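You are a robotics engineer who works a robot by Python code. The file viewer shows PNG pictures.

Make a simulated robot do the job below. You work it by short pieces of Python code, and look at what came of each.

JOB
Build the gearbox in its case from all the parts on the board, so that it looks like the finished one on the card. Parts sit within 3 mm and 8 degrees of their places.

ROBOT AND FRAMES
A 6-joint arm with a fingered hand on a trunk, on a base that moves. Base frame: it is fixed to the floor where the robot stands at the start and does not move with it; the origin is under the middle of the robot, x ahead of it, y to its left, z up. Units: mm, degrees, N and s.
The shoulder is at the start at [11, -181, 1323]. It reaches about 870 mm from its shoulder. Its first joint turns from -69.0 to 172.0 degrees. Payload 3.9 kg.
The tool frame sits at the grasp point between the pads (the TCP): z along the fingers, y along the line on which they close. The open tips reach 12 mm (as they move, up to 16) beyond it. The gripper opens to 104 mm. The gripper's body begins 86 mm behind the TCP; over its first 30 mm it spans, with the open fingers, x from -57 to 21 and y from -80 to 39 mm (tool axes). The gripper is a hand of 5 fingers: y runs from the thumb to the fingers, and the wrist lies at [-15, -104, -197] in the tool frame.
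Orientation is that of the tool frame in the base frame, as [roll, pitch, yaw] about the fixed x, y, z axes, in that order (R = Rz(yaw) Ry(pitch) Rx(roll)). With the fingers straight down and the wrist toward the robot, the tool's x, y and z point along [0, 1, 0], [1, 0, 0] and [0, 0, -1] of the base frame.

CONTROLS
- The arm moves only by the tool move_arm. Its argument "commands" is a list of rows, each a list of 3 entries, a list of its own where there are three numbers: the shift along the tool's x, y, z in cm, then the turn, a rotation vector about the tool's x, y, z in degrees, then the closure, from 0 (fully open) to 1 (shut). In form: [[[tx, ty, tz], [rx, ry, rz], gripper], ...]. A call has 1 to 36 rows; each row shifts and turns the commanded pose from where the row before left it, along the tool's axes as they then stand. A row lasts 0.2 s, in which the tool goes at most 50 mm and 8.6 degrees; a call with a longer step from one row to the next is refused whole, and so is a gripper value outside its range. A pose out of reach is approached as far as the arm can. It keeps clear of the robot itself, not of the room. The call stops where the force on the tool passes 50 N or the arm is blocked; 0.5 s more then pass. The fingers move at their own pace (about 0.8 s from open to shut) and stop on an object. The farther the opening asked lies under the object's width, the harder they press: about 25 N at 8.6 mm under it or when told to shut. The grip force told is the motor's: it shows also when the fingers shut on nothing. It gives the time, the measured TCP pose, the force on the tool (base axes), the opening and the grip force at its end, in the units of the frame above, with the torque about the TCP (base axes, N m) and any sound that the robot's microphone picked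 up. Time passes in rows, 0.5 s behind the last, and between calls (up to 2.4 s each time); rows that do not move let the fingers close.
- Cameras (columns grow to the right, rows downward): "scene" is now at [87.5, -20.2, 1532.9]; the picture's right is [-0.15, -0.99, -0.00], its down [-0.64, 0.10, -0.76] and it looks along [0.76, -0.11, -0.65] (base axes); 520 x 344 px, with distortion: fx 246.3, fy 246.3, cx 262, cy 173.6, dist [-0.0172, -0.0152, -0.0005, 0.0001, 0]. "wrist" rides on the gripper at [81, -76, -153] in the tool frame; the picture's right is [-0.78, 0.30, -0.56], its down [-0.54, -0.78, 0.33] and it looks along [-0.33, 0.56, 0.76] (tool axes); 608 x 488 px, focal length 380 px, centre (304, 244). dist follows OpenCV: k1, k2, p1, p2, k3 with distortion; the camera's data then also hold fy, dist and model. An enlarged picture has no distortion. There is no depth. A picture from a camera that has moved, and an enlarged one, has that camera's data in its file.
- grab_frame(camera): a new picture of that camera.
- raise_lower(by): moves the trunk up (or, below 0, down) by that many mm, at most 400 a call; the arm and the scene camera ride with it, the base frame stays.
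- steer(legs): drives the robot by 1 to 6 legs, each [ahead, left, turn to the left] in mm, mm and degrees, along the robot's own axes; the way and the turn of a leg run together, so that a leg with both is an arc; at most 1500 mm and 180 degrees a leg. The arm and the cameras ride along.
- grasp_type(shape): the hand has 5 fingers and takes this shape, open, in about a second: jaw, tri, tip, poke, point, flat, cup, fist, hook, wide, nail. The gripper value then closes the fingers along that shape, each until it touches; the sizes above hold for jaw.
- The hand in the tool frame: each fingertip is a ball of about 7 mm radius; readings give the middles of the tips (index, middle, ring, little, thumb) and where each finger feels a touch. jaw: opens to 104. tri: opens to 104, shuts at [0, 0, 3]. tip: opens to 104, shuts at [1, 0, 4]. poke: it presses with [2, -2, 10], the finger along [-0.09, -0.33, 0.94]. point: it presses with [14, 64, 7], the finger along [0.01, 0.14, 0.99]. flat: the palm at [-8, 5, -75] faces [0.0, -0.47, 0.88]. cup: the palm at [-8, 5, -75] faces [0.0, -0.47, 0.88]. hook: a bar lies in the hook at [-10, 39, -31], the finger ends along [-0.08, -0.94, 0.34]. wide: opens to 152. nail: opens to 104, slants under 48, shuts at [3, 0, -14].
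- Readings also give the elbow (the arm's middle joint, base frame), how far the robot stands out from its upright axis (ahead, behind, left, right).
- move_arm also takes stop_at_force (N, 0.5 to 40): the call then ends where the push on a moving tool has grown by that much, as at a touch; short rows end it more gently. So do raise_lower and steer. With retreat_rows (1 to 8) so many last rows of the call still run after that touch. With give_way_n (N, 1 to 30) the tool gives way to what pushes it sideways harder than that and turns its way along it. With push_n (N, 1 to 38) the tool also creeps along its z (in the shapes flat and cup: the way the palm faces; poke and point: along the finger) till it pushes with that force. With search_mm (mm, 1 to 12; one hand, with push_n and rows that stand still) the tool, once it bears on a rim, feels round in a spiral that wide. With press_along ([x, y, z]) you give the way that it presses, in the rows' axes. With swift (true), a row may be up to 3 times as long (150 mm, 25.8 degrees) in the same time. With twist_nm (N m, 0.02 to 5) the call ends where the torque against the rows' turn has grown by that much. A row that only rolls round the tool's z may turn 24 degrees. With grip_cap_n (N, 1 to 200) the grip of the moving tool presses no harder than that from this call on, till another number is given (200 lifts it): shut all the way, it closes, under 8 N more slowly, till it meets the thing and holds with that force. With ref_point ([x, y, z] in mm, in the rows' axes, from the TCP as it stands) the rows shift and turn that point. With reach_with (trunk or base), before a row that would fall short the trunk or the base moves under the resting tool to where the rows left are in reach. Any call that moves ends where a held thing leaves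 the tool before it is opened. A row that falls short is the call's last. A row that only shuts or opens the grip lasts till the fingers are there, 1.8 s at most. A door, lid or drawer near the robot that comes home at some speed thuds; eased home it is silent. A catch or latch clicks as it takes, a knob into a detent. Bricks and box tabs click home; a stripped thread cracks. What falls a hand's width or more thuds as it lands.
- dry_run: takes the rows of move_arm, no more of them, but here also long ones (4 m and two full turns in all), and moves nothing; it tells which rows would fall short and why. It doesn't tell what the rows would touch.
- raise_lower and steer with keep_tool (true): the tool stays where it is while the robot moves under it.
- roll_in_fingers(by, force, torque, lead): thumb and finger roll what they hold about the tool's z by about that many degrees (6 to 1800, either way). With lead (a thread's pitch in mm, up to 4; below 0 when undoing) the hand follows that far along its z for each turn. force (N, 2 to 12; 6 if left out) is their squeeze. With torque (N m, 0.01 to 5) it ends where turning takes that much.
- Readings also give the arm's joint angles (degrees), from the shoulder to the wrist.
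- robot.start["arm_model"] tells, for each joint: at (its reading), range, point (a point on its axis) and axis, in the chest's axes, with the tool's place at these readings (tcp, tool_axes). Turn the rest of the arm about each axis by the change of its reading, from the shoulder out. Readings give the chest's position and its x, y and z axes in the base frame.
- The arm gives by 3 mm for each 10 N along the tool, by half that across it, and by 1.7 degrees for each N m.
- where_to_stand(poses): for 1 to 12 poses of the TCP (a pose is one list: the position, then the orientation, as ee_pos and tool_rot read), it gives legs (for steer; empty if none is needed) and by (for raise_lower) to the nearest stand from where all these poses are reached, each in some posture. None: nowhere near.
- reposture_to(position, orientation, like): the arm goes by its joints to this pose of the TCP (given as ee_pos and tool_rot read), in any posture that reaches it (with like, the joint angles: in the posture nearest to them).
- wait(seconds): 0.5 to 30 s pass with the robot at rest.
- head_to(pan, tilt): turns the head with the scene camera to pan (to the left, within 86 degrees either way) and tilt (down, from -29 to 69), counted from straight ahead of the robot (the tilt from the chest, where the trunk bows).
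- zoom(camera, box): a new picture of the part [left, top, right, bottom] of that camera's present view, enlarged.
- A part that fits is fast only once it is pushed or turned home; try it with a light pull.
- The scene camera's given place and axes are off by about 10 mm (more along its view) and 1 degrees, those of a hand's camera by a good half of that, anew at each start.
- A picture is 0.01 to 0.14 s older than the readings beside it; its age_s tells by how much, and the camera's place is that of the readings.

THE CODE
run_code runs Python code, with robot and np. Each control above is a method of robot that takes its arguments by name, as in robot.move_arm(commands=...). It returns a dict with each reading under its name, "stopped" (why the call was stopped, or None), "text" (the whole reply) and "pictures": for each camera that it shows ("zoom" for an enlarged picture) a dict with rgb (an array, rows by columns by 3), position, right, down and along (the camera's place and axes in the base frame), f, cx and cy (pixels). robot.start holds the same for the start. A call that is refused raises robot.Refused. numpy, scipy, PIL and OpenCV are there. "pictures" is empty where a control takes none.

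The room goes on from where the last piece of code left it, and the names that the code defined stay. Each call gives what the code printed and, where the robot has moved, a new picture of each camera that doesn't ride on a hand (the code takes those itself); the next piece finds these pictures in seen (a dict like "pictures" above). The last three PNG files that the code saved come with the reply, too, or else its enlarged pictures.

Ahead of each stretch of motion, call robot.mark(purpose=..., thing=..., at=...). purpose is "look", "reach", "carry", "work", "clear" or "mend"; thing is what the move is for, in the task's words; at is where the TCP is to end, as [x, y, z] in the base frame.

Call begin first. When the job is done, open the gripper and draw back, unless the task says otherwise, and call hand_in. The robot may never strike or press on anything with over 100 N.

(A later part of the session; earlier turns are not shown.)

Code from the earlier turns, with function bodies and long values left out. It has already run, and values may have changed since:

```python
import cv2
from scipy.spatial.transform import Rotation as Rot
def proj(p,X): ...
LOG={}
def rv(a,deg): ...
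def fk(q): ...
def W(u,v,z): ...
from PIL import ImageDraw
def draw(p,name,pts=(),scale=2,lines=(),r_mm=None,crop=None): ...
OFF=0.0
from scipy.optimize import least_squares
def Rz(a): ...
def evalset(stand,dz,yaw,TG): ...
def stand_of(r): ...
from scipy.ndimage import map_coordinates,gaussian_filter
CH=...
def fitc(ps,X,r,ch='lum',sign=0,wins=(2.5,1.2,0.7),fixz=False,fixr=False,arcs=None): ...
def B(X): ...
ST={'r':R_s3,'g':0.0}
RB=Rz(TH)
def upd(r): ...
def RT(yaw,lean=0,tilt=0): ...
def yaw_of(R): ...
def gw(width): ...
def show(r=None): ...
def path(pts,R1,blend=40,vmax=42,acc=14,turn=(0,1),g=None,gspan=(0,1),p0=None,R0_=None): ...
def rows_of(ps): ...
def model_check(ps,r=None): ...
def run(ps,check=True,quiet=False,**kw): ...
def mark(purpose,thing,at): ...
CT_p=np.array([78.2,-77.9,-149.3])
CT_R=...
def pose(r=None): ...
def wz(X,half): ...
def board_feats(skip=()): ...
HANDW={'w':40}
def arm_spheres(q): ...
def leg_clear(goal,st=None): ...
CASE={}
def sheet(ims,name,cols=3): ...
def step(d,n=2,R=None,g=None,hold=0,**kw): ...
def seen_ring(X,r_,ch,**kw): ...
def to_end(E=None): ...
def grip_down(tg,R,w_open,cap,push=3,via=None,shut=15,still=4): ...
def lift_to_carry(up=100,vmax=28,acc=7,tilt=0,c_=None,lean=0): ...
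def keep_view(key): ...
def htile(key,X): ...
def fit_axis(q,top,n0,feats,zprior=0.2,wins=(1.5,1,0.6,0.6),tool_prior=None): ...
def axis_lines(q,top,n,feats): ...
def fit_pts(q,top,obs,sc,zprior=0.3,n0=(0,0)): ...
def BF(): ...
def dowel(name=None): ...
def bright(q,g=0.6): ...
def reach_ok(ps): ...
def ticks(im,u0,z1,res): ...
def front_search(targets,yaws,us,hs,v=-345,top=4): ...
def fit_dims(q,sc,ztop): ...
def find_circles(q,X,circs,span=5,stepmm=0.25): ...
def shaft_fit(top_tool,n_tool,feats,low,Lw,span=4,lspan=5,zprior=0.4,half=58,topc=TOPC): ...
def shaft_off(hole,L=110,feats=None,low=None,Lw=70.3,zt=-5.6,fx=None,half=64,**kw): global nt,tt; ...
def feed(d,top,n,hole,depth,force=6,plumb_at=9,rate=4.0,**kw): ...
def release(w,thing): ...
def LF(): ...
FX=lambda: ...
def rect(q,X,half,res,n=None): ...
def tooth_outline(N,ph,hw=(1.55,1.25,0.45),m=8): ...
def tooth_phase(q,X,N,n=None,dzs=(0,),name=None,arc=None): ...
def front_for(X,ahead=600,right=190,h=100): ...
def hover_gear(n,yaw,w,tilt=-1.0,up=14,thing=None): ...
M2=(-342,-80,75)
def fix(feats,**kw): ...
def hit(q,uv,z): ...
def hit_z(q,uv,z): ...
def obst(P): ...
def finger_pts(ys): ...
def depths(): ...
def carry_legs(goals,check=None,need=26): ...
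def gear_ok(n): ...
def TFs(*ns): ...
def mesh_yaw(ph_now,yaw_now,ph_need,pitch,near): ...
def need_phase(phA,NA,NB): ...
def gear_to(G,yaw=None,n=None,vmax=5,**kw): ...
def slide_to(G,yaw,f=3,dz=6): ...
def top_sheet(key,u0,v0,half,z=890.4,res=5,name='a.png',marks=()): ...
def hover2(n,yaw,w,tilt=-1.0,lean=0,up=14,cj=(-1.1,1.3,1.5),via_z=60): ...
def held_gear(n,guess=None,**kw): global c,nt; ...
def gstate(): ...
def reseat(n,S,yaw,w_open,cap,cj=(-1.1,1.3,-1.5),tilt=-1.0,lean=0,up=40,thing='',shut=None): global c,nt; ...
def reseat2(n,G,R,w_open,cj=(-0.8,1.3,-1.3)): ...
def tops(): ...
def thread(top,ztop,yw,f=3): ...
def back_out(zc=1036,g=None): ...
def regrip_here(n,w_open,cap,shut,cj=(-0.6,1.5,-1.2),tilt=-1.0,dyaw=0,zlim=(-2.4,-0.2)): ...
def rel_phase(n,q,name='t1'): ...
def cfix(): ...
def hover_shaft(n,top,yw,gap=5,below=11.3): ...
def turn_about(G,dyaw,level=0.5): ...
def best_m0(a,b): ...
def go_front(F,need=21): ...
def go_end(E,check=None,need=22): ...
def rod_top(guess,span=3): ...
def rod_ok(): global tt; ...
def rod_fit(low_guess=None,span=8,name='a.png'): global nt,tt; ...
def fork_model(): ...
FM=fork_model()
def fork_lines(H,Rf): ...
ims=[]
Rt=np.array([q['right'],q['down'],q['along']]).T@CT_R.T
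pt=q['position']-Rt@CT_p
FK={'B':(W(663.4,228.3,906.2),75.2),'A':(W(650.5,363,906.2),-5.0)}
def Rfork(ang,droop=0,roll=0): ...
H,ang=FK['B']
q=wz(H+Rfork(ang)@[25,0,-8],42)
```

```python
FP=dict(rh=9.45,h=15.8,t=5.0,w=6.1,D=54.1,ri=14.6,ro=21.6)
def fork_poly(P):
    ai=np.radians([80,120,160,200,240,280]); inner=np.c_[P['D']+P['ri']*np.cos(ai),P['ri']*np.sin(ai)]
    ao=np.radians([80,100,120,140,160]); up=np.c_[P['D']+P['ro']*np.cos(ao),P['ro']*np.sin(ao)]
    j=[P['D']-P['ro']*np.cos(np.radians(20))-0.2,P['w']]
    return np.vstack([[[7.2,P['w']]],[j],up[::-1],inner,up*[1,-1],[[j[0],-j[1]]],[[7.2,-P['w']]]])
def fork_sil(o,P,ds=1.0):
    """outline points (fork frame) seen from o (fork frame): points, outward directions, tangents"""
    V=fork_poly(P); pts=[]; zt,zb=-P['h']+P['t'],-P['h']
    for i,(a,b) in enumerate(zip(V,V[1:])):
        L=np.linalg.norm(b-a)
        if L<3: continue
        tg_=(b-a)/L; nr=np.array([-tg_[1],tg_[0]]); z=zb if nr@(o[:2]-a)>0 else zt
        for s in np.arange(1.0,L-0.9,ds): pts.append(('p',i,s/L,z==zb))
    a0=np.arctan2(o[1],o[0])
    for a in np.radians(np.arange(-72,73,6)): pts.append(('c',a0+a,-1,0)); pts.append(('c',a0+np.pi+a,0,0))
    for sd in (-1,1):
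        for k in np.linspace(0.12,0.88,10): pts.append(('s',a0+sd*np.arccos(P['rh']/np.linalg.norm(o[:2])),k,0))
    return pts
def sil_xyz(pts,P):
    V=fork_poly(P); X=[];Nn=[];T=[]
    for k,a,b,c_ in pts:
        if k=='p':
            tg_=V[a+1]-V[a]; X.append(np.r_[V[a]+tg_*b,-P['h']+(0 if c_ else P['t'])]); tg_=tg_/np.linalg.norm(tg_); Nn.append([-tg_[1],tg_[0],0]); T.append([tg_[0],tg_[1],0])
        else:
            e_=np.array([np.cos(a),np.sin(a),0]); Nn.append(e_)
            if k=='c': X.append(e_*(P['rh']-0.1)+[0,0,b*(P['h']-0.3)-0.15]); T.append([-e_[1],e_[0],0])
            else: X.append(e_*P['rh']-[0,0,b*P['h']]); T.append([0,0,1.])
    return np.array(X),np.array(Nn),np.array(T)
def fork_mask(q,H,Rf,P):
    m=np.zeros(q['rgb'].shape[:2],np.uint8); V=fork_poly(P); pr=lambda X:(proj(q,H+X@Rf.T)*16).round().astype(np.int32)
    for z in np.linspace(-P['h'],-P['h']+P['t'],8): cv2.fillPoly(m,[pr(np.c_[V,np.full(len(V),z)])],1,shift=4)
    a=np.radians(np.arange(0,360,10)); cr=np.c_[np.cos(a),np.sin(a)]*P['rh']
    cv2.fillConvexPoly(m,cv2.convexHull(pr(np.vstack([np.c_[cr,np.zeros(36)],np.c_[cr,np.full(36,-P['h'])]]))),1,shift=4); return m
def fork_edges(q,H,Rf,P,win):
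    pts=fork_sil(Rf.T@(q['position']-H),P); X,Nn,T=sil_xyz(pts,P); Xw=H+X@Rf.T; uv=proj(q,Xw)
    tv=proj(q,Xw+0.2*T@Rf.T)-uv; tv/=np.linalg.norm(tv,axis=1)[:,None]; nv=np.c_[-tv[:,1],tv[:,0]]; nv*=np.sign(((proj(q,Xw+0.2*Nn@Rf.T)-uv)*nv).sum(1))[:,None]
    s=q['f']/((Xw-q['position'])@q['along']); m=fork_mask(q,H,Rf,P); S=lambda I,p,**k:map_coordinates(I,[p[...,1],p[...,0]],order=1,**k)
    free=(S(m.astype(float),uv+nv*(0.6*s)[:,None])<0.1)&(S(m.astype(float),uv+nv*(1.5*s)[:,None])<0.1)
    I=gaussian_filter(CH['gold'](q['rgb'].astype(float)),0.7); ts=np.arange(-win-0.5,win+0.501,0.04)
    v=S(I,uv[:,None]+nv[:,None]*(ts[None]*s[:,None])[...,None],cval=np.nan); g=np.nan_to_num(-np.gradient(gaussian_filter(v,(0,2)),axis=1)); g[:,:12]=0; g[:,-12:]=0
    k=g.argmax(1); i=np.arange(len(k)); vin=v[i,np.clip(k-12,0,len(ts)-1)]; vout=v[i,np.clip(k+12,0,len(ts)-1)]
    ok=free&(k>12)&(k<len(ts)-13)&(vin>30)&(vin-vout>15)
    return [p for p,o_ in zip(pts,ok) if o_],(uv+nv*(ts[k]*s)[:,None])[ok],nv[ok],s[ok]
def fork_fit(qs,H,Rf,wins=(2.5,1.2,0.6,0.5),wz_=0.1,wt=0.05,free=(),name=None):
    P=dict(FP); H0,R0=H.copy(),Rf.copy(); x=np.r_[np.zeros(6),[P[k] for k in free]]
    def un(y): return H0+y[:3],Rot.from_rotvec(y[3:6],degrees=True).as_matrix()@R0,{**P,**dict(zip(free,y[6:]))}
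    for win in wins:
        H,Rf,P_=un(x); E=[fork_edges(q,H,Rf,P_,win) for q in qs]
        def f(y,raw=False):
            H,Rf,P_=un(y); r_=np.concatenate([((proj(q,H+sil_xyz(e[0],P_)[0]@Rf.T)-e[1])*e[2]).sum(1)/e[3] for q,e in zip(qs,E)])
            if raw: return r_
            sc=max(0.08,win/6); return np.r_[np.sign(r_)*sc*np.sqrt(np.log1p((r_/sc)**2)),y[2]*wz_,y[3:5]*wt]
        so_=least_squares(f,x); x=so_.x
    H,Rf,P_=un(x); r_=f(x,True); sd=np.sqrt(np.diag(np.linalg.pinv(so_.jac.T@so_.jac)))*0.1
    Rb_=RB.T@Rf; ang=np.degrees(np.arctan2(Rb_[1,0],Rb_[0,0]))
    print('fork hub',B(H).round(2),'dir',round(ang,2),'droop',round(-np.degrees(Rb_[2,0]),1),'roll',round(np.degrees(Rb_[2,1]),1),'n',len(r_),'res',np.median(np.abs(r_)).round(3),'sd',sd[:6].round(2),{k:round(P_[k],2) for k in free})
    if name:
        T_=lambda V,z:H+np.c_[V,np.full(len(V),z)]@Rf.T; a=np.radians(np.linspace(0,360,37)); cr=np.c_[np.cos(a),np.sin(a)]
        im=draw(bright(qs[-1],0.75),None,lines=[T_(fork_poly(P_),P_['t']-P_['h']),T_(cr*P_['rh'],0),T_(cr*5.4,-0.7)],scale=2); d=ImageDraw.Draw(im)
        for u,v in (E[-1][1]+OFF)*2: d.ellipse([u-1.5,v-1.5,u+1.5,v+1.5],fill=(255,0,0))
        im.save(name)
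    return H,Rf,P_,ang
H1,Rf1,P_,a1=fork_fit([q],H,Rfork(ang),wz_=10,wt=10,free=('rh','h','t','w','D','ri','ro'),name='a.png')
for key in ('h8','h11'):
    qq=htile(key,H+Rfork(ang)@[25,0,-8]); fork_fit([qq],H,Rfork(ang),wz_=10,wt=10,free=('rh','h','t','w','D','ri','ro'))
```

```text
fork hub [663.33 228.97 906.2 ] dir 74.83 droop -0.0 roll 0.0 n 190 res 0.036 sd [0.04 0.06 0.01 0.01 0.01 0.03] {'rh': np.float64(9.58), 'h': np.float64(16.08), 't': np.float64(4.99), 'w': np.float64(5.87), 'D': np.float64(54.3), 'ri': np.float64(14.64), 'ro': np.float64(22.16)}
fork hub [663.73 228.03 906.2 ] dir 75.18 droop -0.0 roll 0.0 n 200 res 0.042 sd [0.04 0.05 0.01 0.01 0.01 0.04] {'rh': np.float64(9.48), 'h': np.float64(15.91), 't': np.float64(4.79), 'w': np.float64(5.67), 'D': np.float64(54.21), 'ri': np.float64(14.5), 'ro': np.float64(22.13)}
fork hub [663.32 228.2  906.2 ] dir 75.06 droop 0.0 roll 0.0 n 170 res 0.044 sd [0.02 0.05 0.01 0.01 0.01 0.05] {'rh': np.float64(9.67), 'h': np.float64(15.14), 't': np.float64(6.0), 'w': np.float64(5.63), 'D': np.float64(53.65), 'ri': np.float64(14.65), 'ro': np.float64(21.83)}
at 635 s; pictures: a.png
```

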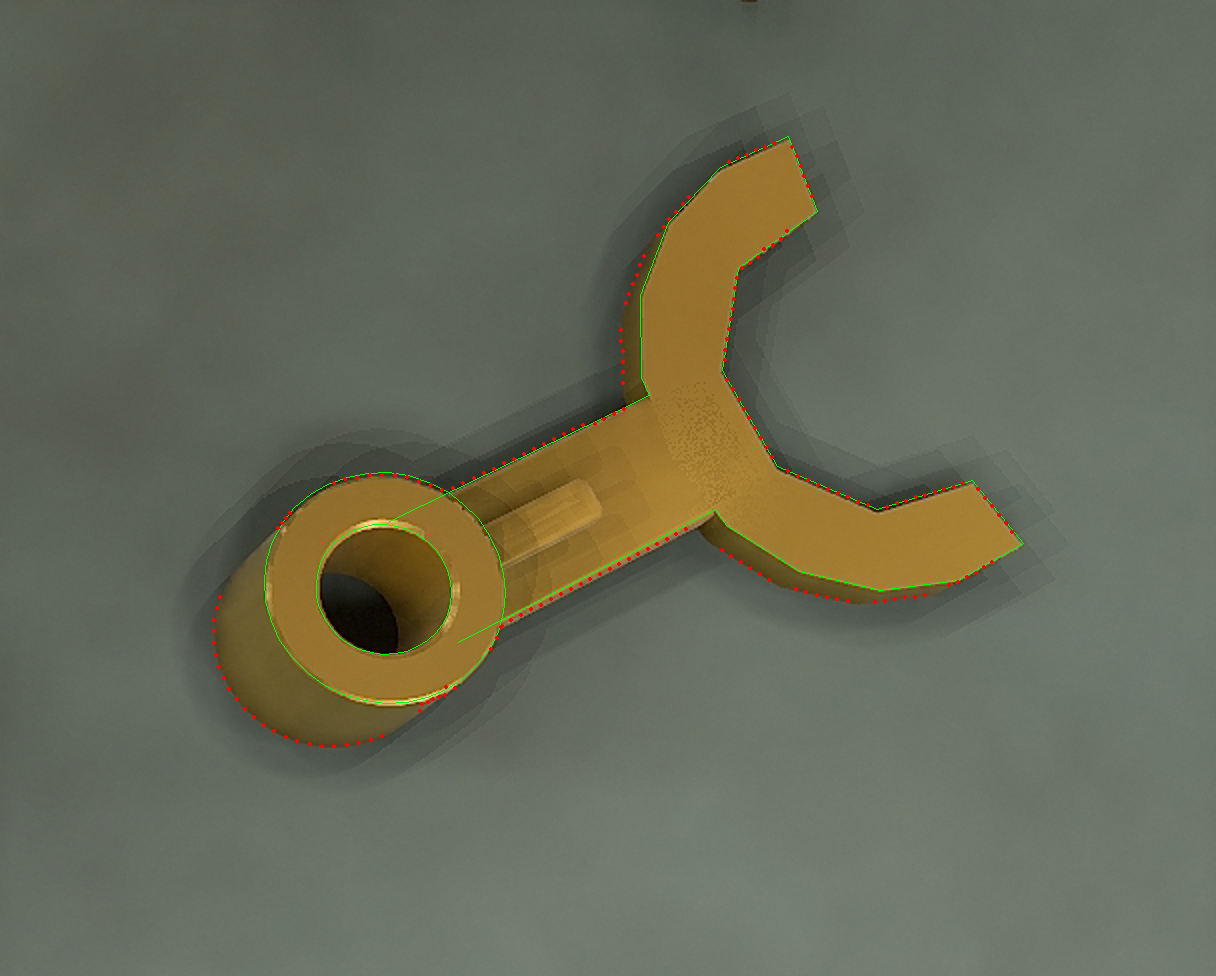

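```python
FP.update(rh=9.5,h=16.0,t=5.0,w=5.8,D=54.1,ri=14.6,ro=22.0)
H=np.r_[H1[:2],906.4]; Rf=Rfork(a1); R=RT(a1+83,0,-3); cf=np.array([0.0,2.6,0.2]); tg=H-R@cf; HANDW['w']=30
r=run(path([tg+[0,0,60],tg+[0,0,16]],R,g=gw(30),vmax=35,acc=10,turn=(0,0.85)))
e=fix(board_feats())
def fork_look(H,Rf,half=40,off=20): return wz(H+Rf@[off,0,-8],half)
q=fork_look(H,Rf); H,Rf,_,a1=fork_fit([q],H,Rf,wins=(4,2.5,1.2,0.6,0.5),wz_=10,wt=10,name='a.png')
```

```text
check {'card': 75, 'wall': 259, 'shelf': 237, 'brk': 583, 'ik': 0, 'lim': 13} 11 rows
t 637.6 TCP [667.  228.  922.3] yaw 157.8 z-axis [-0.05   0.02  -0.999] F [ 0.7  0.3 -0.6] w 30.5 gf 0.1 stand [ 786.2 -358.6  117.3] q [30.0, 1.0, 82.0, 26.0, -81.0, -38.0]
     {"joints allow a turn about the tool's z of": [40.0, -60.0]}
fix(1): true TCP [661.12 228.73 915.07] yaw 157.81 z-axis [-0.05   0.021 -0.999] bias [-4.  -3.3 -5.6] [-0.1   0.27 -0.3 ] res 0.22
   fix rejected
fork hub [661.97 228.96 906.4 ] dir 74.67 droop -0.0 roll 0.0 n 136 res 0.085 sd [0.02 0.02 0.01 0.01 0.01 0.05] {}
at 638 s; pictures: scene, a.png
```

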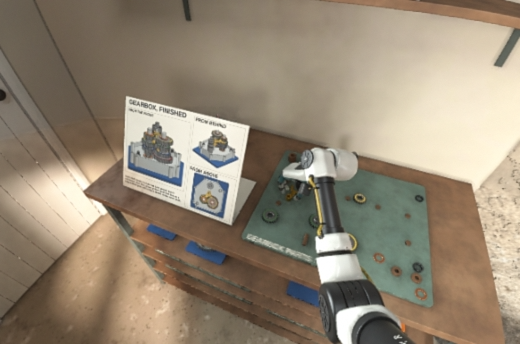

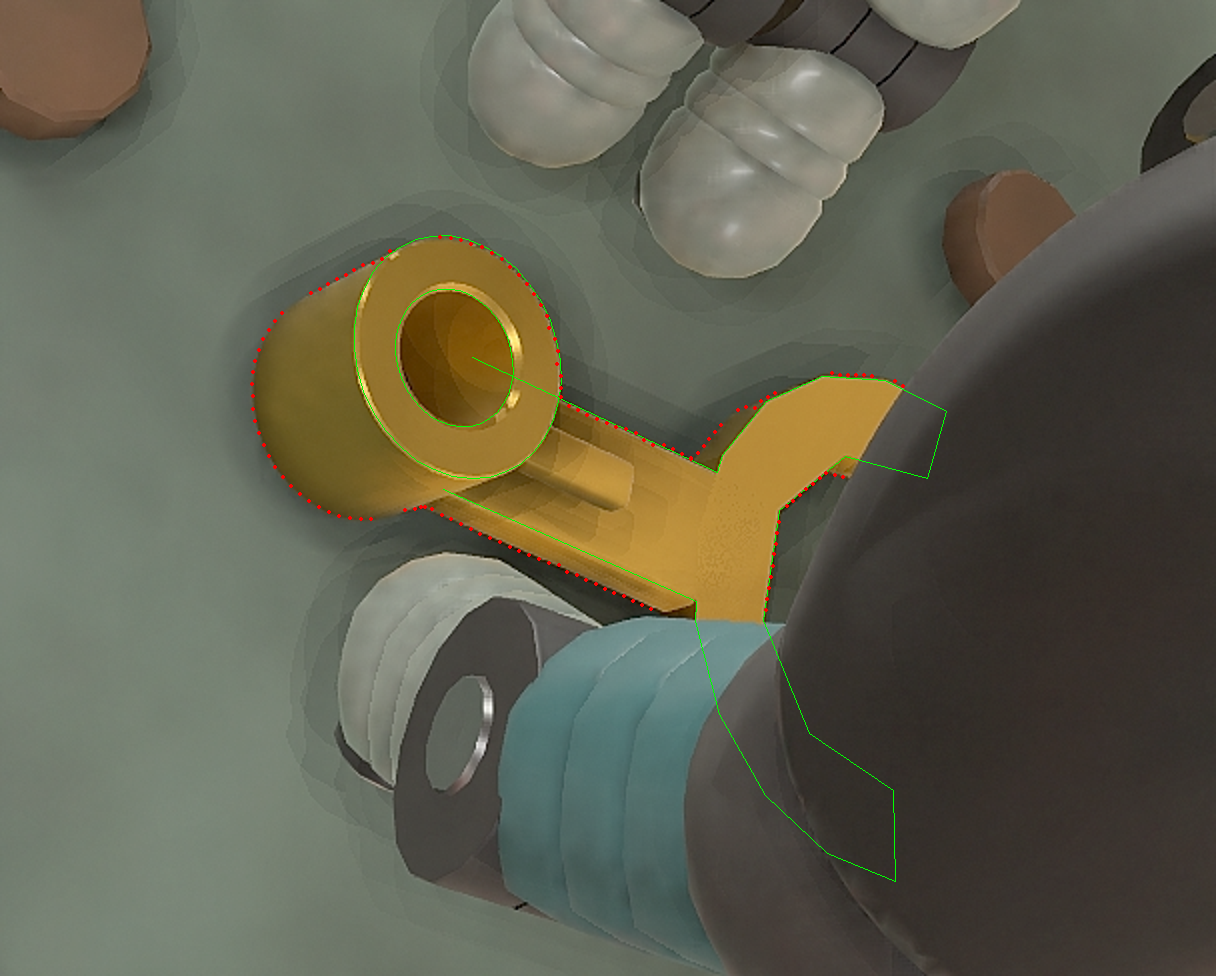

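```python
H2,Rf2,_,_=fork_fit([q],H,Rf,wins=(0.6,0.5),wz_=0.02,wt=10); H=H2 if abs(H2[2]-906.4)<2 else H
R=RT(a1+83,0,-3); tg=H-R@cf
r=run(path([tg],R,g=gw(26),vmax=7,acc=4))
q=fork_look(H,Rf); H,Rf,_,a1=fork_fit([q],H,Rf,wins=(2.5,1.2,0.6,0.5),wz_=0.3,wt=10,name='a.png')
p_,R_=pose(); print('hub in tool',(R_.T@(H-p_)).round(2),r['fingertips'])
```

```text
fork hub [662.1  228.72 906.78] dir 74.71 droop -0.0 roll 0.0 n 136 res 0.075 sd [0.02 0.11 0.14 0.01 0.01 0.06] {}
check {'card': 74, 'wall': 259, 'shelf': 280, 'brk': 595, 'ik': 0, 'lim': 24} 4 rows
t 638.9 TCP [664.1 227.6 906.7] yaw 157.8 z-axis [-0.05   0.02  -0.999] F [-0.5  0.3 -0.6] w 27.5 gf 0.0 stand [ 786.2 -358.6  117.3] q [30.0, 1.0, 79.0, 26.0, -78.0, -39.0]
     {"joints allow a turn about the tool's z of": [40.0, -60.0]}
fork hub [661.79 228.26 907.13] dir 74.83 droop 0.0 roll -0.0 n 101 res 0.082 sd [0.03 0.15 0.2  0.01 0.01 0.08] {}
hub in tool [ 0.29  2.35 -0.26] [[7.6, 19.7, 4.1], [-8.9, 19.5, 3.9], [-24.6, -7.0, -56.3], [-34.8, -7.7, -62.6], [0.2, -20.7, 2.5]]
at 639 s; pictures: scene, a.png
```

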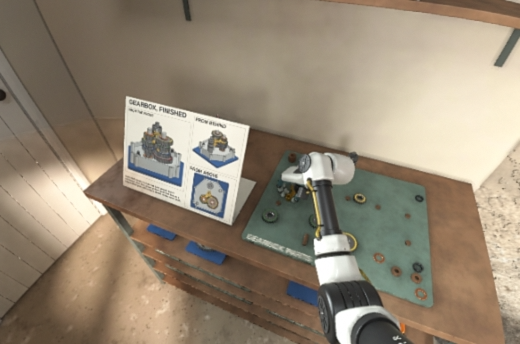

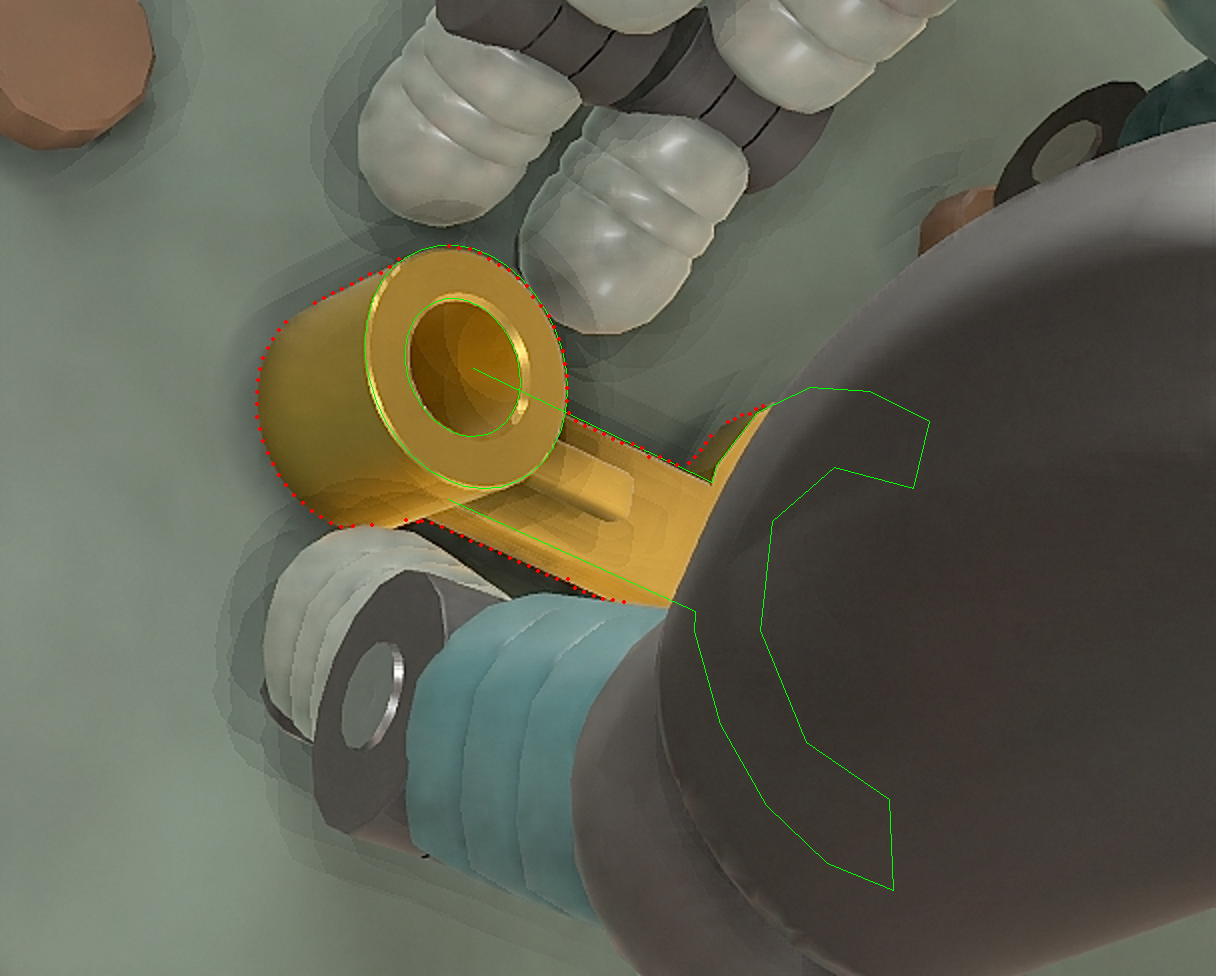

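```python
def held_fork(wins=(2.0,1.2,0.6,0.5),name='a.png',wz_=0.05,wt=0.03):
    global fh,fR
    p_,R_=pose(); H=p_+R_@fh; Rf=R_@fR; q=fork_look(H,Rf,FKH,FKO); H,Rf,_,a=fork_fit([q],H,Rf,wins=wins,wz_=wz_,wt=wt,name=name)
    fh=R_.T@(H-p_); fR=R_.T@Rf; print('   in tool',fh.round(2),'rel',round((a-yaw_of(R_)+180)%360-180,2)); return H,Rf,a
FKH,FKO=32,12
fh=R_.T@(H-p_); fR=R_.T@Rf
r=run([(p_,R_,gw(2))],grip_cap_n=11); print(r['fingertips']); HANDW['w']=12
H,Rf,a=held_fork()
mark('carry','lower fork',W(291.8,444.5,970))
r=step([0,0,16],n=3,hold=2); H,Rf,a=held_fork(name='b.png')
```

```text
check {'card': 73, 'wall': 259, 'shelf': 290, 'brk': 599, 'ik': 0, 'lim': 24} 1 rows
t 640.1 TCP [663.8 227.7 907. ] yaw 157.8 z-axis [-0.05   0.02  -0.999] F [ 1.3 -0.3 -0.1] w 13.8 gf 4.6 stand [ 786.2 -358.6  117.3] q [30.0, 1.0, 79.0, 26.0, -78.0, -39.0]
     {'mean force': [-0.08, 0.01, 0.13], 'touch': [[7.2, 8.1, 3.6], [-4.6, 5.9, 4.1], None, None, [1.2, -10.4, 3.4]], "joints allow a turn about the tool's z of": [40.0, -60.0]}
[[8.8, 13.9, 4.3], [-8.8, 11.5, 3.3], [-25.3, -7.1, -54.6], [-36.0, -8.3, -62.1], [0.8, -17.2, 3.3]]
fork hub [662.68 227.38 906.82] dir 76.04 droop 0.6 roll -0.3 n 71 res 0.035 sd [0.08 0.18 0.24 0.25 0.43 0.11] {}
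   in tool [0.69 0.95 0.27] rel -81.78
check {'card': 73, 'wall': 259, 'shelf': 278, 'brk': 592, 'ik': 0, 'lim': 24} 5 rows
t 641.6 TCP [666.5 229.2 920.9] yaw 157.8 z-axis [-0.05   0.02  -0.999] F [-0.5  0.3 -0.1] w 10.4 gf 10.1 stand [ 786.2 -358.6  117.3] q [31.0, 1.0, 81.0, 26.0, -80.0, -38.0]
     {'mean force': [0.07, 0.24, -0.66], 'touch': [[6.6, 8.8, 4.1], [-9.1, 6.0, 6.4], None, None, [1.4, -8.9, 3.3]], "joints allow a turn about the tool's z of": [40.0, -60.0]}
fork hub [664.47 229.48 920.5 ] dir 72.34 droop 2.8 roll -0.8 n 68 res 0.037 sd [0.08 0.18 0.24 0.31 0.47 0.12] {}
   in tool [0.55 1.96 0.55] rel -85.47
at 642 s; pictures: scene, a.png, b.png
```

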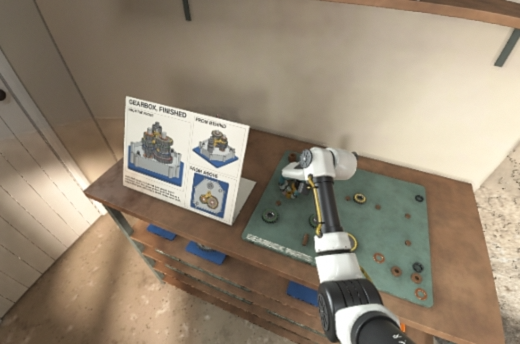

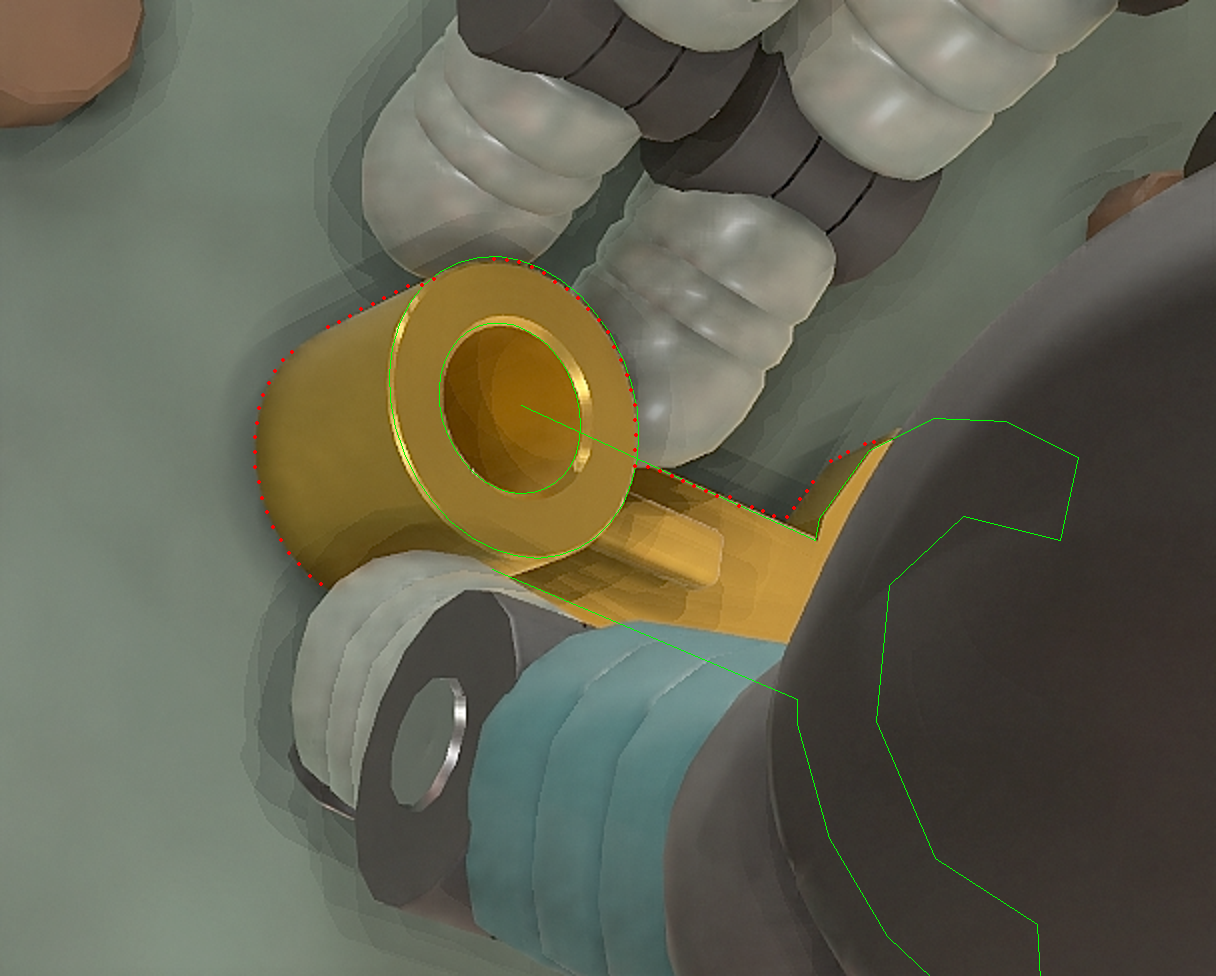

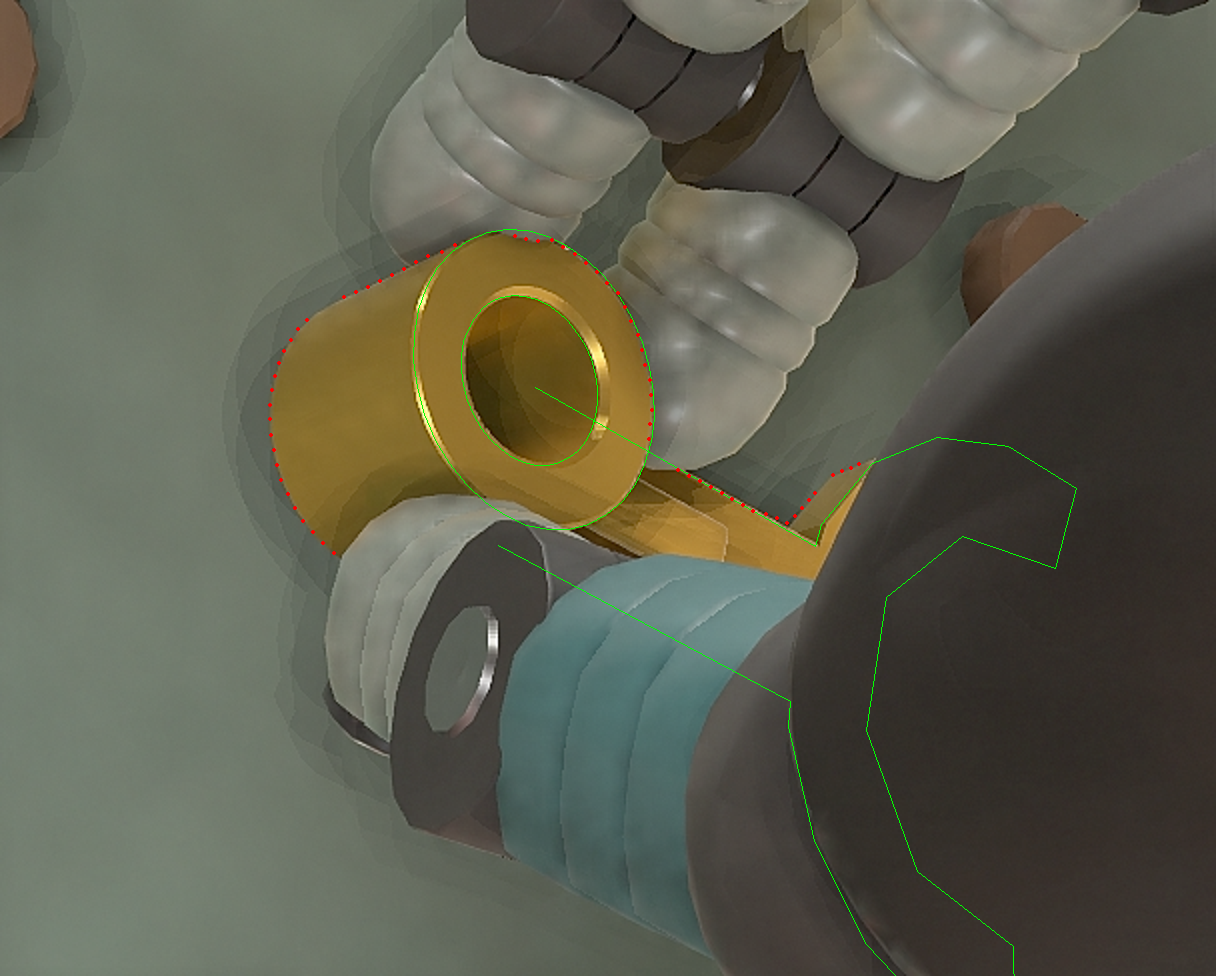

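```python
r=lift_to_carry(up=60,tilt=-3,vmax=30,acc=8); H,Rf,a=held_fork(); print(r['fingertips'])
```

```text
check {'card': 76, 'wall': 258, 'shelf': 239, 'brk': 579, 'ik': 0, 'lim': 12} 12 rows
t 644.6 TCP [ 709.7  209.3 1060.7] yaw 107.3 z-axis [-0.015  0.055 -0.998] F [ 0.1 -0.1 -0.6] w 9.4 gf 10.6 stand [ 786.2 -358.6  117.3] q [31.0, -12.0, 104.0, -19.0, -94.0, 4.0]
     {'touch': [[7.4, 8.4, 4.3], [-4.4, 5.9, 2.9], None, None, [1.5, -9.2, 3.2]], "joints allow a turn about the tool's z of": [0.0, -90.0]}
fork hub [ 708.08  210.95 1060.18] dir 25.08 droop 4.3 roll -0.4 n 65 res 0.037 sd [0.14 0.18 0.28 0.48 0.17 0.12] {}
   in tool [1.08 2.03 0.68] rel -82.24
[[8.6, 13.0, 3.8], [-8.1, 8.5, 3.7], [-24.7, -5.6, -65.5], [-36.9, -5.9, -70.7], [-0.5, -14.5, 2.9]]
at 645 s; pictures: scene, a.png
```

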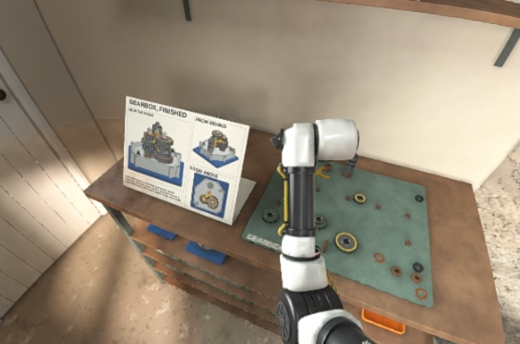

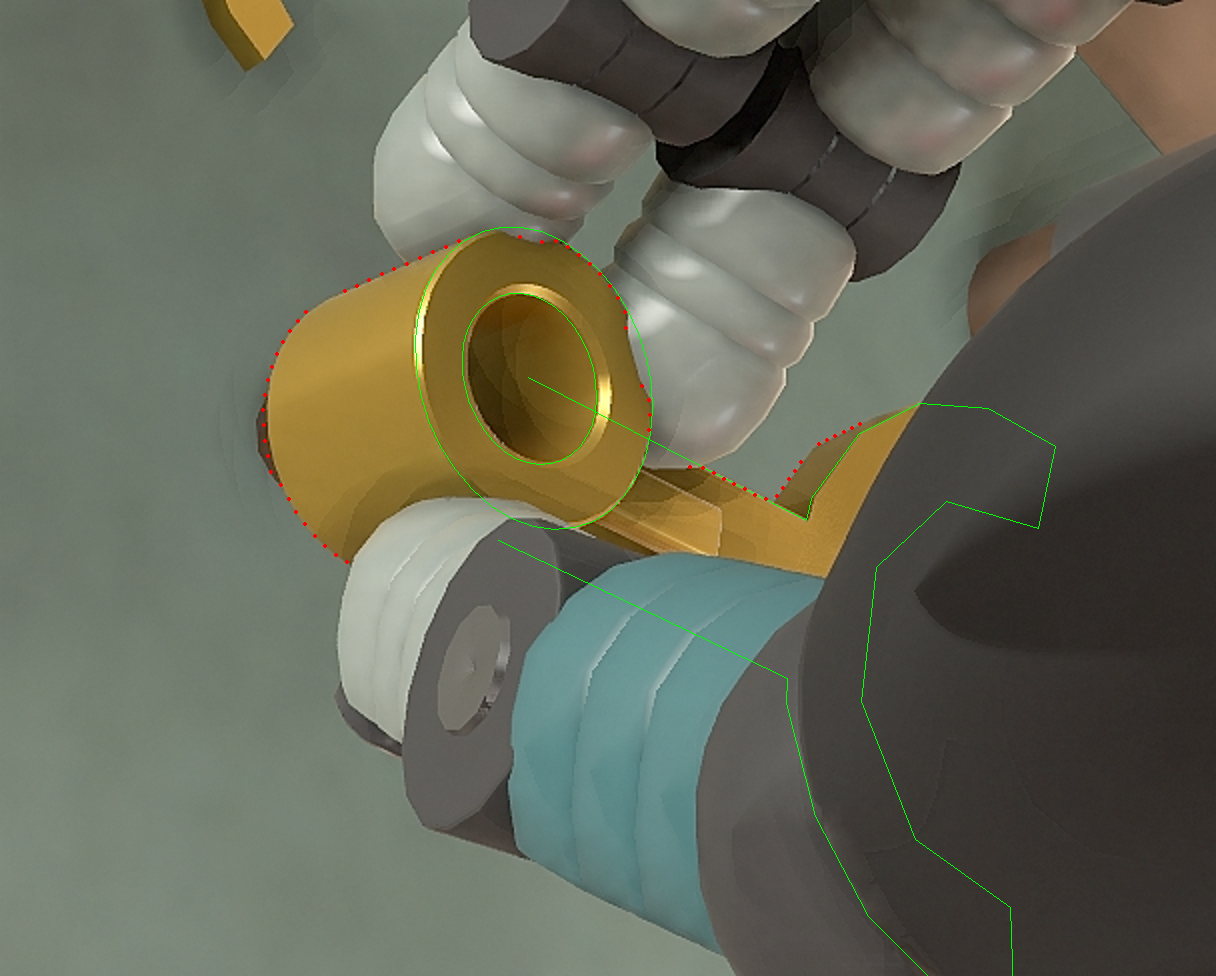

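```python
r=upd(robot.wait(seconds=2.5)); show(); H,Rf,a=held_fork(name=None); print(r['fingertips'])
```

```text
t 647.1 TCP [ 709.7  209.3 1060.6] yaw 107.4 z-axis [-0.015  0.055 -0.998] F [ 0.8  0.4 -0.6] w 9.4 gf 11.0 stand [ 786.2 -358.6  117.3] q [30.0, -12.0, 104.0, -19.0, -94.0, 4.0]
     {'mean force': [0.07, -0.02, -0.63], 'touch': [[8.3, 8.4, 3.4], [-5.4, 6.4, 3.9], None, None, [2.5, -8.9, 3.8]]}
fork hub [ 707.77  211.07 1060.1 ] dir 23.84 droop 4.2 roll -0.8 n 62 res 0.037 sd [0.14 0.18 0.28 0.5  0.17 0.13] {}
   in tool [1.33 2.25 0.67] rel -83.59
[[8.6, 13.0, 3.8], [-8.1, 8.5, 3.7], [-24.7, -5.6, -65.5], [-36.9, -5.9, -70.7], [-0.5, -14.5, 2.9]]
at 647 s; pictures: scene, 1659_zoom.png
```

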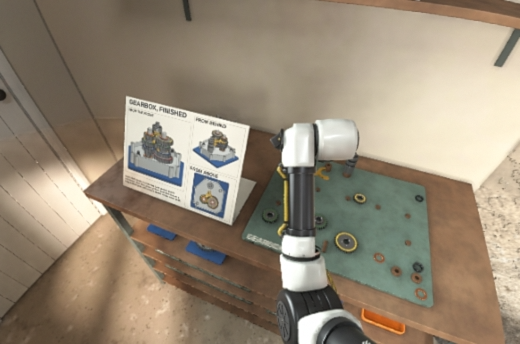

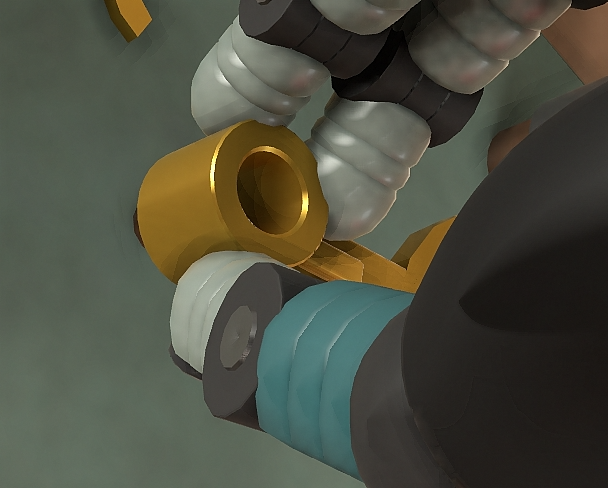

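```python
HELD=[]
if '_as0' not in globals(): _as0=arm_spheres
def arm_spheres(q):
    S=_as0(q)
    if not len(HELD): return S
    t,R,P,A=fk(q); return np.vstack([S]+[np.r_[t+R@np.array(h[:3]),h[3]] for h in HELD])
def set_fork_spheres():
    HELD[:]=[np.r_[fh+fR@np.array([x,y,-13.5]),5.5] for x,y in ((57,18),(57,-18),(45,15),(45,-15))]
set_fork_spheres()
m=best_m0(stand_of(ST['r']),M2); print(m,leg_clear(m)[0],leg_clear(M2,np.array(m))[0])
for E in [(-338,222,31.5),(-338,222,35),(-338,225,38),(-338,232,36)]:
    print(E,leg_clear(E,np.array(M2,float))[0],evalset(E,0,20,[(289,442,1040),(289,442,969)]))
```

```text
(np.float64(-335.0), np.float64(-645.0), np.float64(75.0)) {'card': 54, 'wall': 279, 'brk': 563, 'shelf': 239, 'base': 75, 'basewall': 69, 'shafts': 137} {'card': 59, 'wall': 99, 'brk': 172, 'shelf': 120, 'base': 67, 'basewall': 62, 'shafts': 555}
(-338, 222, 31.5) {'card': 57, 'wall': 96, 'brk': 114, 'shelf': 107, 'base': 54, 'basewall': 35, 'shafts': 335} (36, 9, {'card': 97, 'wall': 36, 'shelf': 120, 'brk': 44}, [45.0, -14.0, 71.0, -20.0, -81.0, 15.0])
(-338, 222, 35) {'card': 86, 'wall': 90, 'brk': 92, 'shelf': 106, 'base': 54, 'basewall': 37, 'shafts': 334} (36, 13, {'card': 93, 'wall': 36, 'shelf': 120, 'brk': 45}, [44.0, -10.0, 75.0, -19.0, -83.0, 16.0])
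(-338, 225, 38) {'card': 112, 'wall': 80, 'brk': 73, 'shelf': 104, 'base': 54, 'basewall': 39, 'shafts': 338} (36, 17, {'card': 88, 'wall': 36, 'shelf': 120, 'brk': 46}, [42.0, -6.0, 79.0, -17.0, -86.0, 17.0])
(-338, 232, 36) {'card': 103, 'wall': 84, 'brk': 77, 'shelf': 105, 'base': 54, 'basewall': 36, 'shafts': 334} (36, 15, {'card': 93, 'wall': 36, 'shelf': 120, 'brk': 45}, [42.0, -8.0, 78.0, -17.0, -85.0, 15.0])
at 647 s; pictures: none, as the robot has not moved
```

```python
def fork_ok():
    held_fork(name=None,wins=(3,2,1.2,0.6,0.5)); tc=ST['r'].get('touch'); print('   ',tc); return bool(tc) and tc[4] is not None
ok=go_end((-338,226,35),fork_ok); print(ok); show()
e=cfix(); tops(); H,Rf,a=held_fork()
q=wz(CASE['topRod'],12); t=find_circles(q,CASE['topRod'],[(0,3.75,'lum',0),(1.1,4.95,'lum',0)],3,0.1); print(B(t).round(2))
x,q=seen_ring(CASE['bluL'],23.75,'blue')
f=fitc([wz(W(316.9,396.6,956.6),20)],W(316.9,396.6,956.6),12.93,'lum',0,wins=(1.0,0.6),fixz=True); print('bluL hub',B(f[0]).round(2),f[1:])
```

```text
drove [-168.4, 1171.9, -42.31] -> [-163.2, 1167.7, -45.0] stand [-334.3 -612.5   72.3] clear {'card': 54, 'wall': 279, 'brk': 563, 'shelf': 239, 'base': 75, 'basewall': 69, 'shafts': 137} t 654.5  {'cut short': 'leg 1'} gf 10.7
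fork hub [  17.92 -150.87 1060.35] dir -17.72 droop 7.9 roll -0.4 n 67 res 0.05 sd [0.22 0.08 0.3  0.52 0.36 0.17] {}
   in tool [ 0.7   1.81 -0.32] rel -80.05
    [[6.9, 9.4, 4.2], [-4.7, 6.6, 4.1], None, None, [0.9, -8.9, 3.4]]
drove [508.8, 157.2, 2.69] -> [514.5, 152.1, 1.4] stand [-329.4  -76.    73.7] clear {'card': 46, 'wall': 99, 'brk': 172, 'shelf': 120, 'base': 67, 'basewall': 62, 'shafts': 553} t 658.7  {} gf 11.2
fork hub [   4.31  394.92 1061.23] dir -17.36 droop 9.8 roll -5.6 n 63 res 0.123 sd [0.27 0.09 0.38 0.52 0.38 0.23] {}
   in tool [0.02 2.72 0.36] rel -81.49
    [[7.2, 9.5, 3.5], [-4.2, 6.0, 3.6], None, None, [1.6, -9.1, 2.6]]
drove [245.0, 186.5, -38.71] -> [236.0, 193.3, -38.2] stand [-349.9  222.8   35.5] clear {'card': 89, 'wall': 95, 'brk': 88, 'shelf': 105, 'base': 54, 'basewall': 42, 'shafts': 334} t 661.4  {} gf 11.3
fork hub [ 211.44  381.84 1059.4 ] dir -56.57 droop 10.1 roll -5.1 n 55 res 0.056 sd [0.18 0.14 0.31 0.24 0.59 0.24] {}
   in tool [-0.26  2.89  0.69] rel -82.32
    [[7.8, 8.4, 3.6], [-5.0, 6.1, 3.1], None, None, [1.4, -9.5, 3.4]]
True
t 661.4 TCP [ 203.4  382.6 1059.6] yaw 26.0 z-axis [ 0.052  0.016 -0.998] F [ 0.9 -0.1 -1.3] w 11.7 gf 11.3 stand [-349.9  222.8   35.5] q [30.0, -12.0, 104.0, -19.0, -94.0, 4.0]
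     {'touch': [[7.8, 8.4, 3.6], [-5.0, 6.1, 3.1], None, None, [1.4, -9.5, 3.4]]}
fix(7): true TCP [ 207.61  382.83 1058.63] yaw 26.42 z-axis [ 0.055  0.016 -0.998] bias [ 0.8 -1.9  0.3] [-0.01 -0.14  0.38] res 0.04
topL [ 266.35  396.37 1008.4 ] 0.09 [48]
topR [ 316.37  398.24 1008.4 ] 0.17 [42]
fork hub [ 210.38  383.89 1058.09] dir -55.87 droop 10.0 roll -4.7 n 56 res 0.051 sd [0.19 0.14 0.31 0.22 0.53 0.21] {}
   in tool [-0.27  2.92  0.71] rel -82.28
[292.  444.7 994.4]
held: tool [-28.8   83.86  96.25] bench [300.66 395.81 967.54] lean deg (u,v) [3.2 0.2] res 0.04 57
bluL hub [317.31 395.93 956.6 ] (np.float64(13.142097095707173), 0.022293686671646995, [36])
at 661 s; pictures: scene, a.png
```

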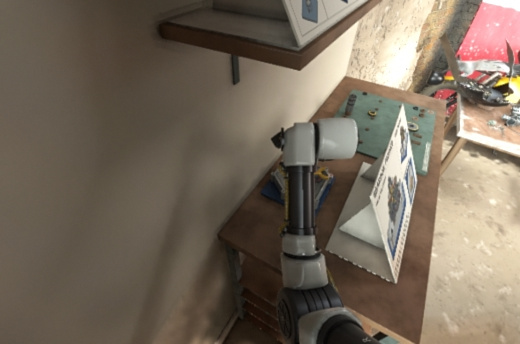

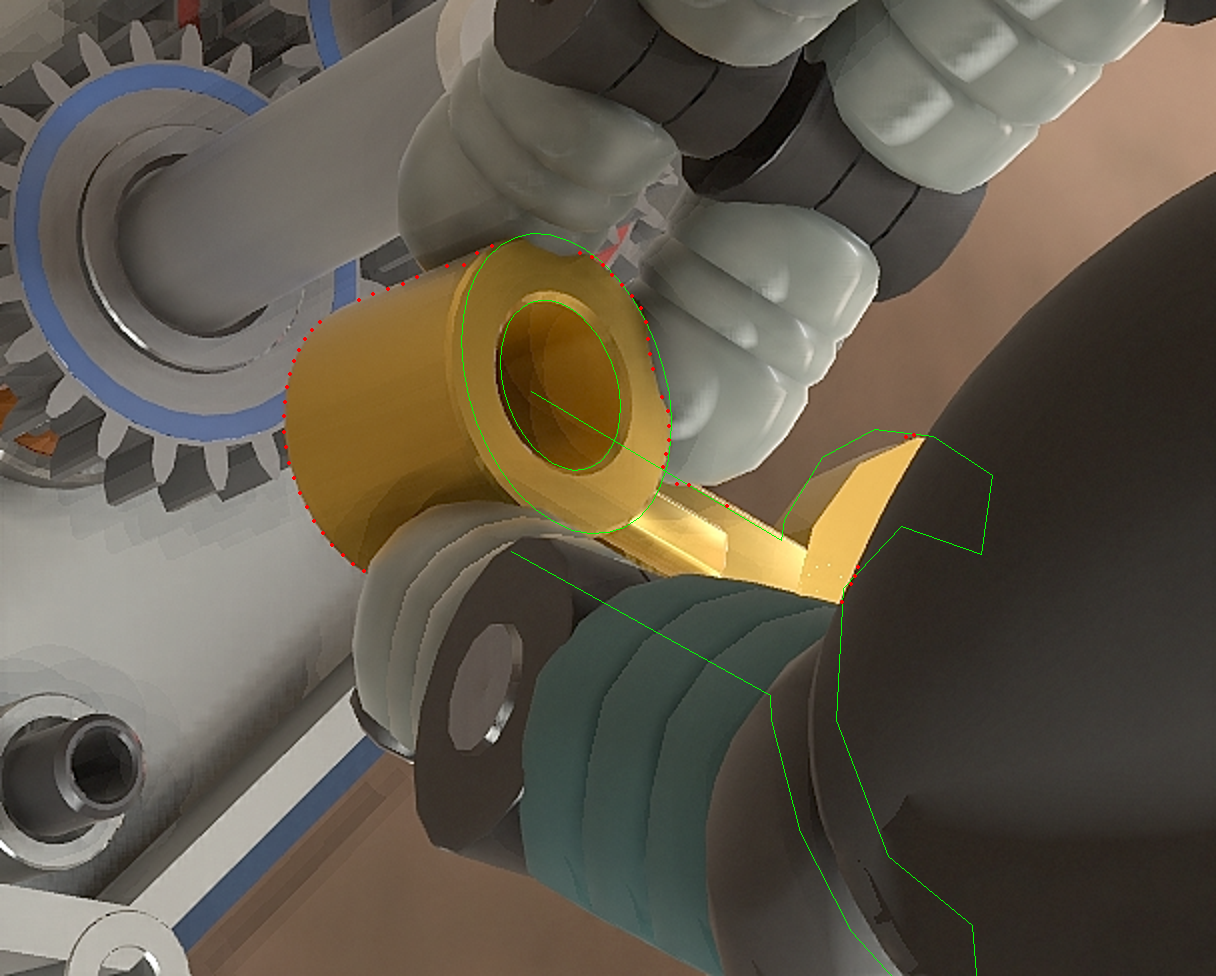

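```python
CH['gold']=lambda I:(I[...,1]-I[...,2])/(I.sum(2)/3+25)*100
_sx0=sil_xyz if '_sx0' not in globals() else _sx0
def sil_xyz(pts,P):
    X=np.zeros((len(pts),3)); Nn=X.copy(); T=X.copy(); i0=[i for i,p in enumerate(pts) if p[0]!='b']
    if i0: X[i0],Nn[i0],T[i0]=_sx0([pts[i] for i in i0],P)
    for i,p in enumerate(pts):
        if p[0]=='b': e_=np.array([np.cos(p[1]),np.sin(p[1]),0]); X[i]=e_*P['rb']-[0,0,0.7]; Nn[i]=e_; T[i]=[-e_[1],e_[0],0]
    return X,Nn,T
FP['rb']=5.4; BORE=True
def fork_edges(q,H,Rf,P,win):
    pts=fork_sil(Rf.T@(q['position']-H),P)+([('b',a,0,0) for a in np.radians(np.arange(0,360,10))] if BORE else []); isb=np.array([p[0]=='b' for p in pts])
    X,Nn,T=sil_xyz(pts,P); Xw=H+X@Rf.T; uv=proj(q,Xw)
    tv=proj(q,Xw+0.2*T@Rf.T)-uv; tv/=np.linalg.norm(tv,axis=1)[:,None]; nv=np.c_[-tv[:,1],tv[:,0]]; nv*=np.sign(((proj(q,Xw+0.2*Nn@Rf.T)-uv)*nv).sum(1))[:,None]
    s=q['f']/((Xw-q['position'])@q['along']); m=fork_mask(q,H,Rf,P); S=lambda I,p,**k:map_coordinates(I,[p[...,1],p[...,0]],order=1,**k)
    free=(S(m.astype(float),uv+nv*(0.6*s)[:,None])<0.1)&(S(m.astype(float),uv+nv*(1.5*s)[:,None])<0.1)
    A=q['rgb'].astype(float); I=gaussian_filter(CH['gold'](A),0.7); L=gaussian_filter(np.log(A.mean(2)+5),0.7); ts=np.arange(-win-0.5,win+0.501,0.04); PP=uv[:,None]+nv[:,None]*(ts[None]*s[:,None])[...,None]
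    v=S(I,PP,cval=np.nan); vl=S(L,PP,cval=np.nan); v[isb]=-vl[isb]*100
    g=np.nan_to_num(-np.gradient(gaussian_filter(v,(0,2)),axis=1)); g[:,:12]=0; g[:,-12:]=0
    k=g.argmax(1); i=np.arange(len(k)); vin=v[i,np.clip(k-12,0,len(ts)-1)]; vout=v[i,np.clip(k+12,0,len(ts)-1)]
    ok=(k>12)&(k<len(ts)-13)&np.where(isb,vin-vout>15,free&(vin>27)&(vin-vout>12))
    return [p for p,o_ in zip(pts,ok) if o_],(uv+nv*(ts[k]*s)[:,None])[ok],nv[ok],s[ok]
p_,R_=pose(); fh=np.array([1.0,2.1,0.6]); fR=R_.T@Rfork(yaw_of(R_)-82,5,-1)
H,Rf,a=held_fork(wins=(2.5,1.5,1.0,0.6,0.5))
```

```text
fork hub [ 209.71  384.15 1058.58] dir -57.74 droop 7.2 roll -3.3 n 91 res 0.047 sd [0.16 0.11 0.25 0.14 0.27 0.13] {}
   in tool [0.25 2.46 0.19] rel -84.15
at 661 s; pictures: a.png
```

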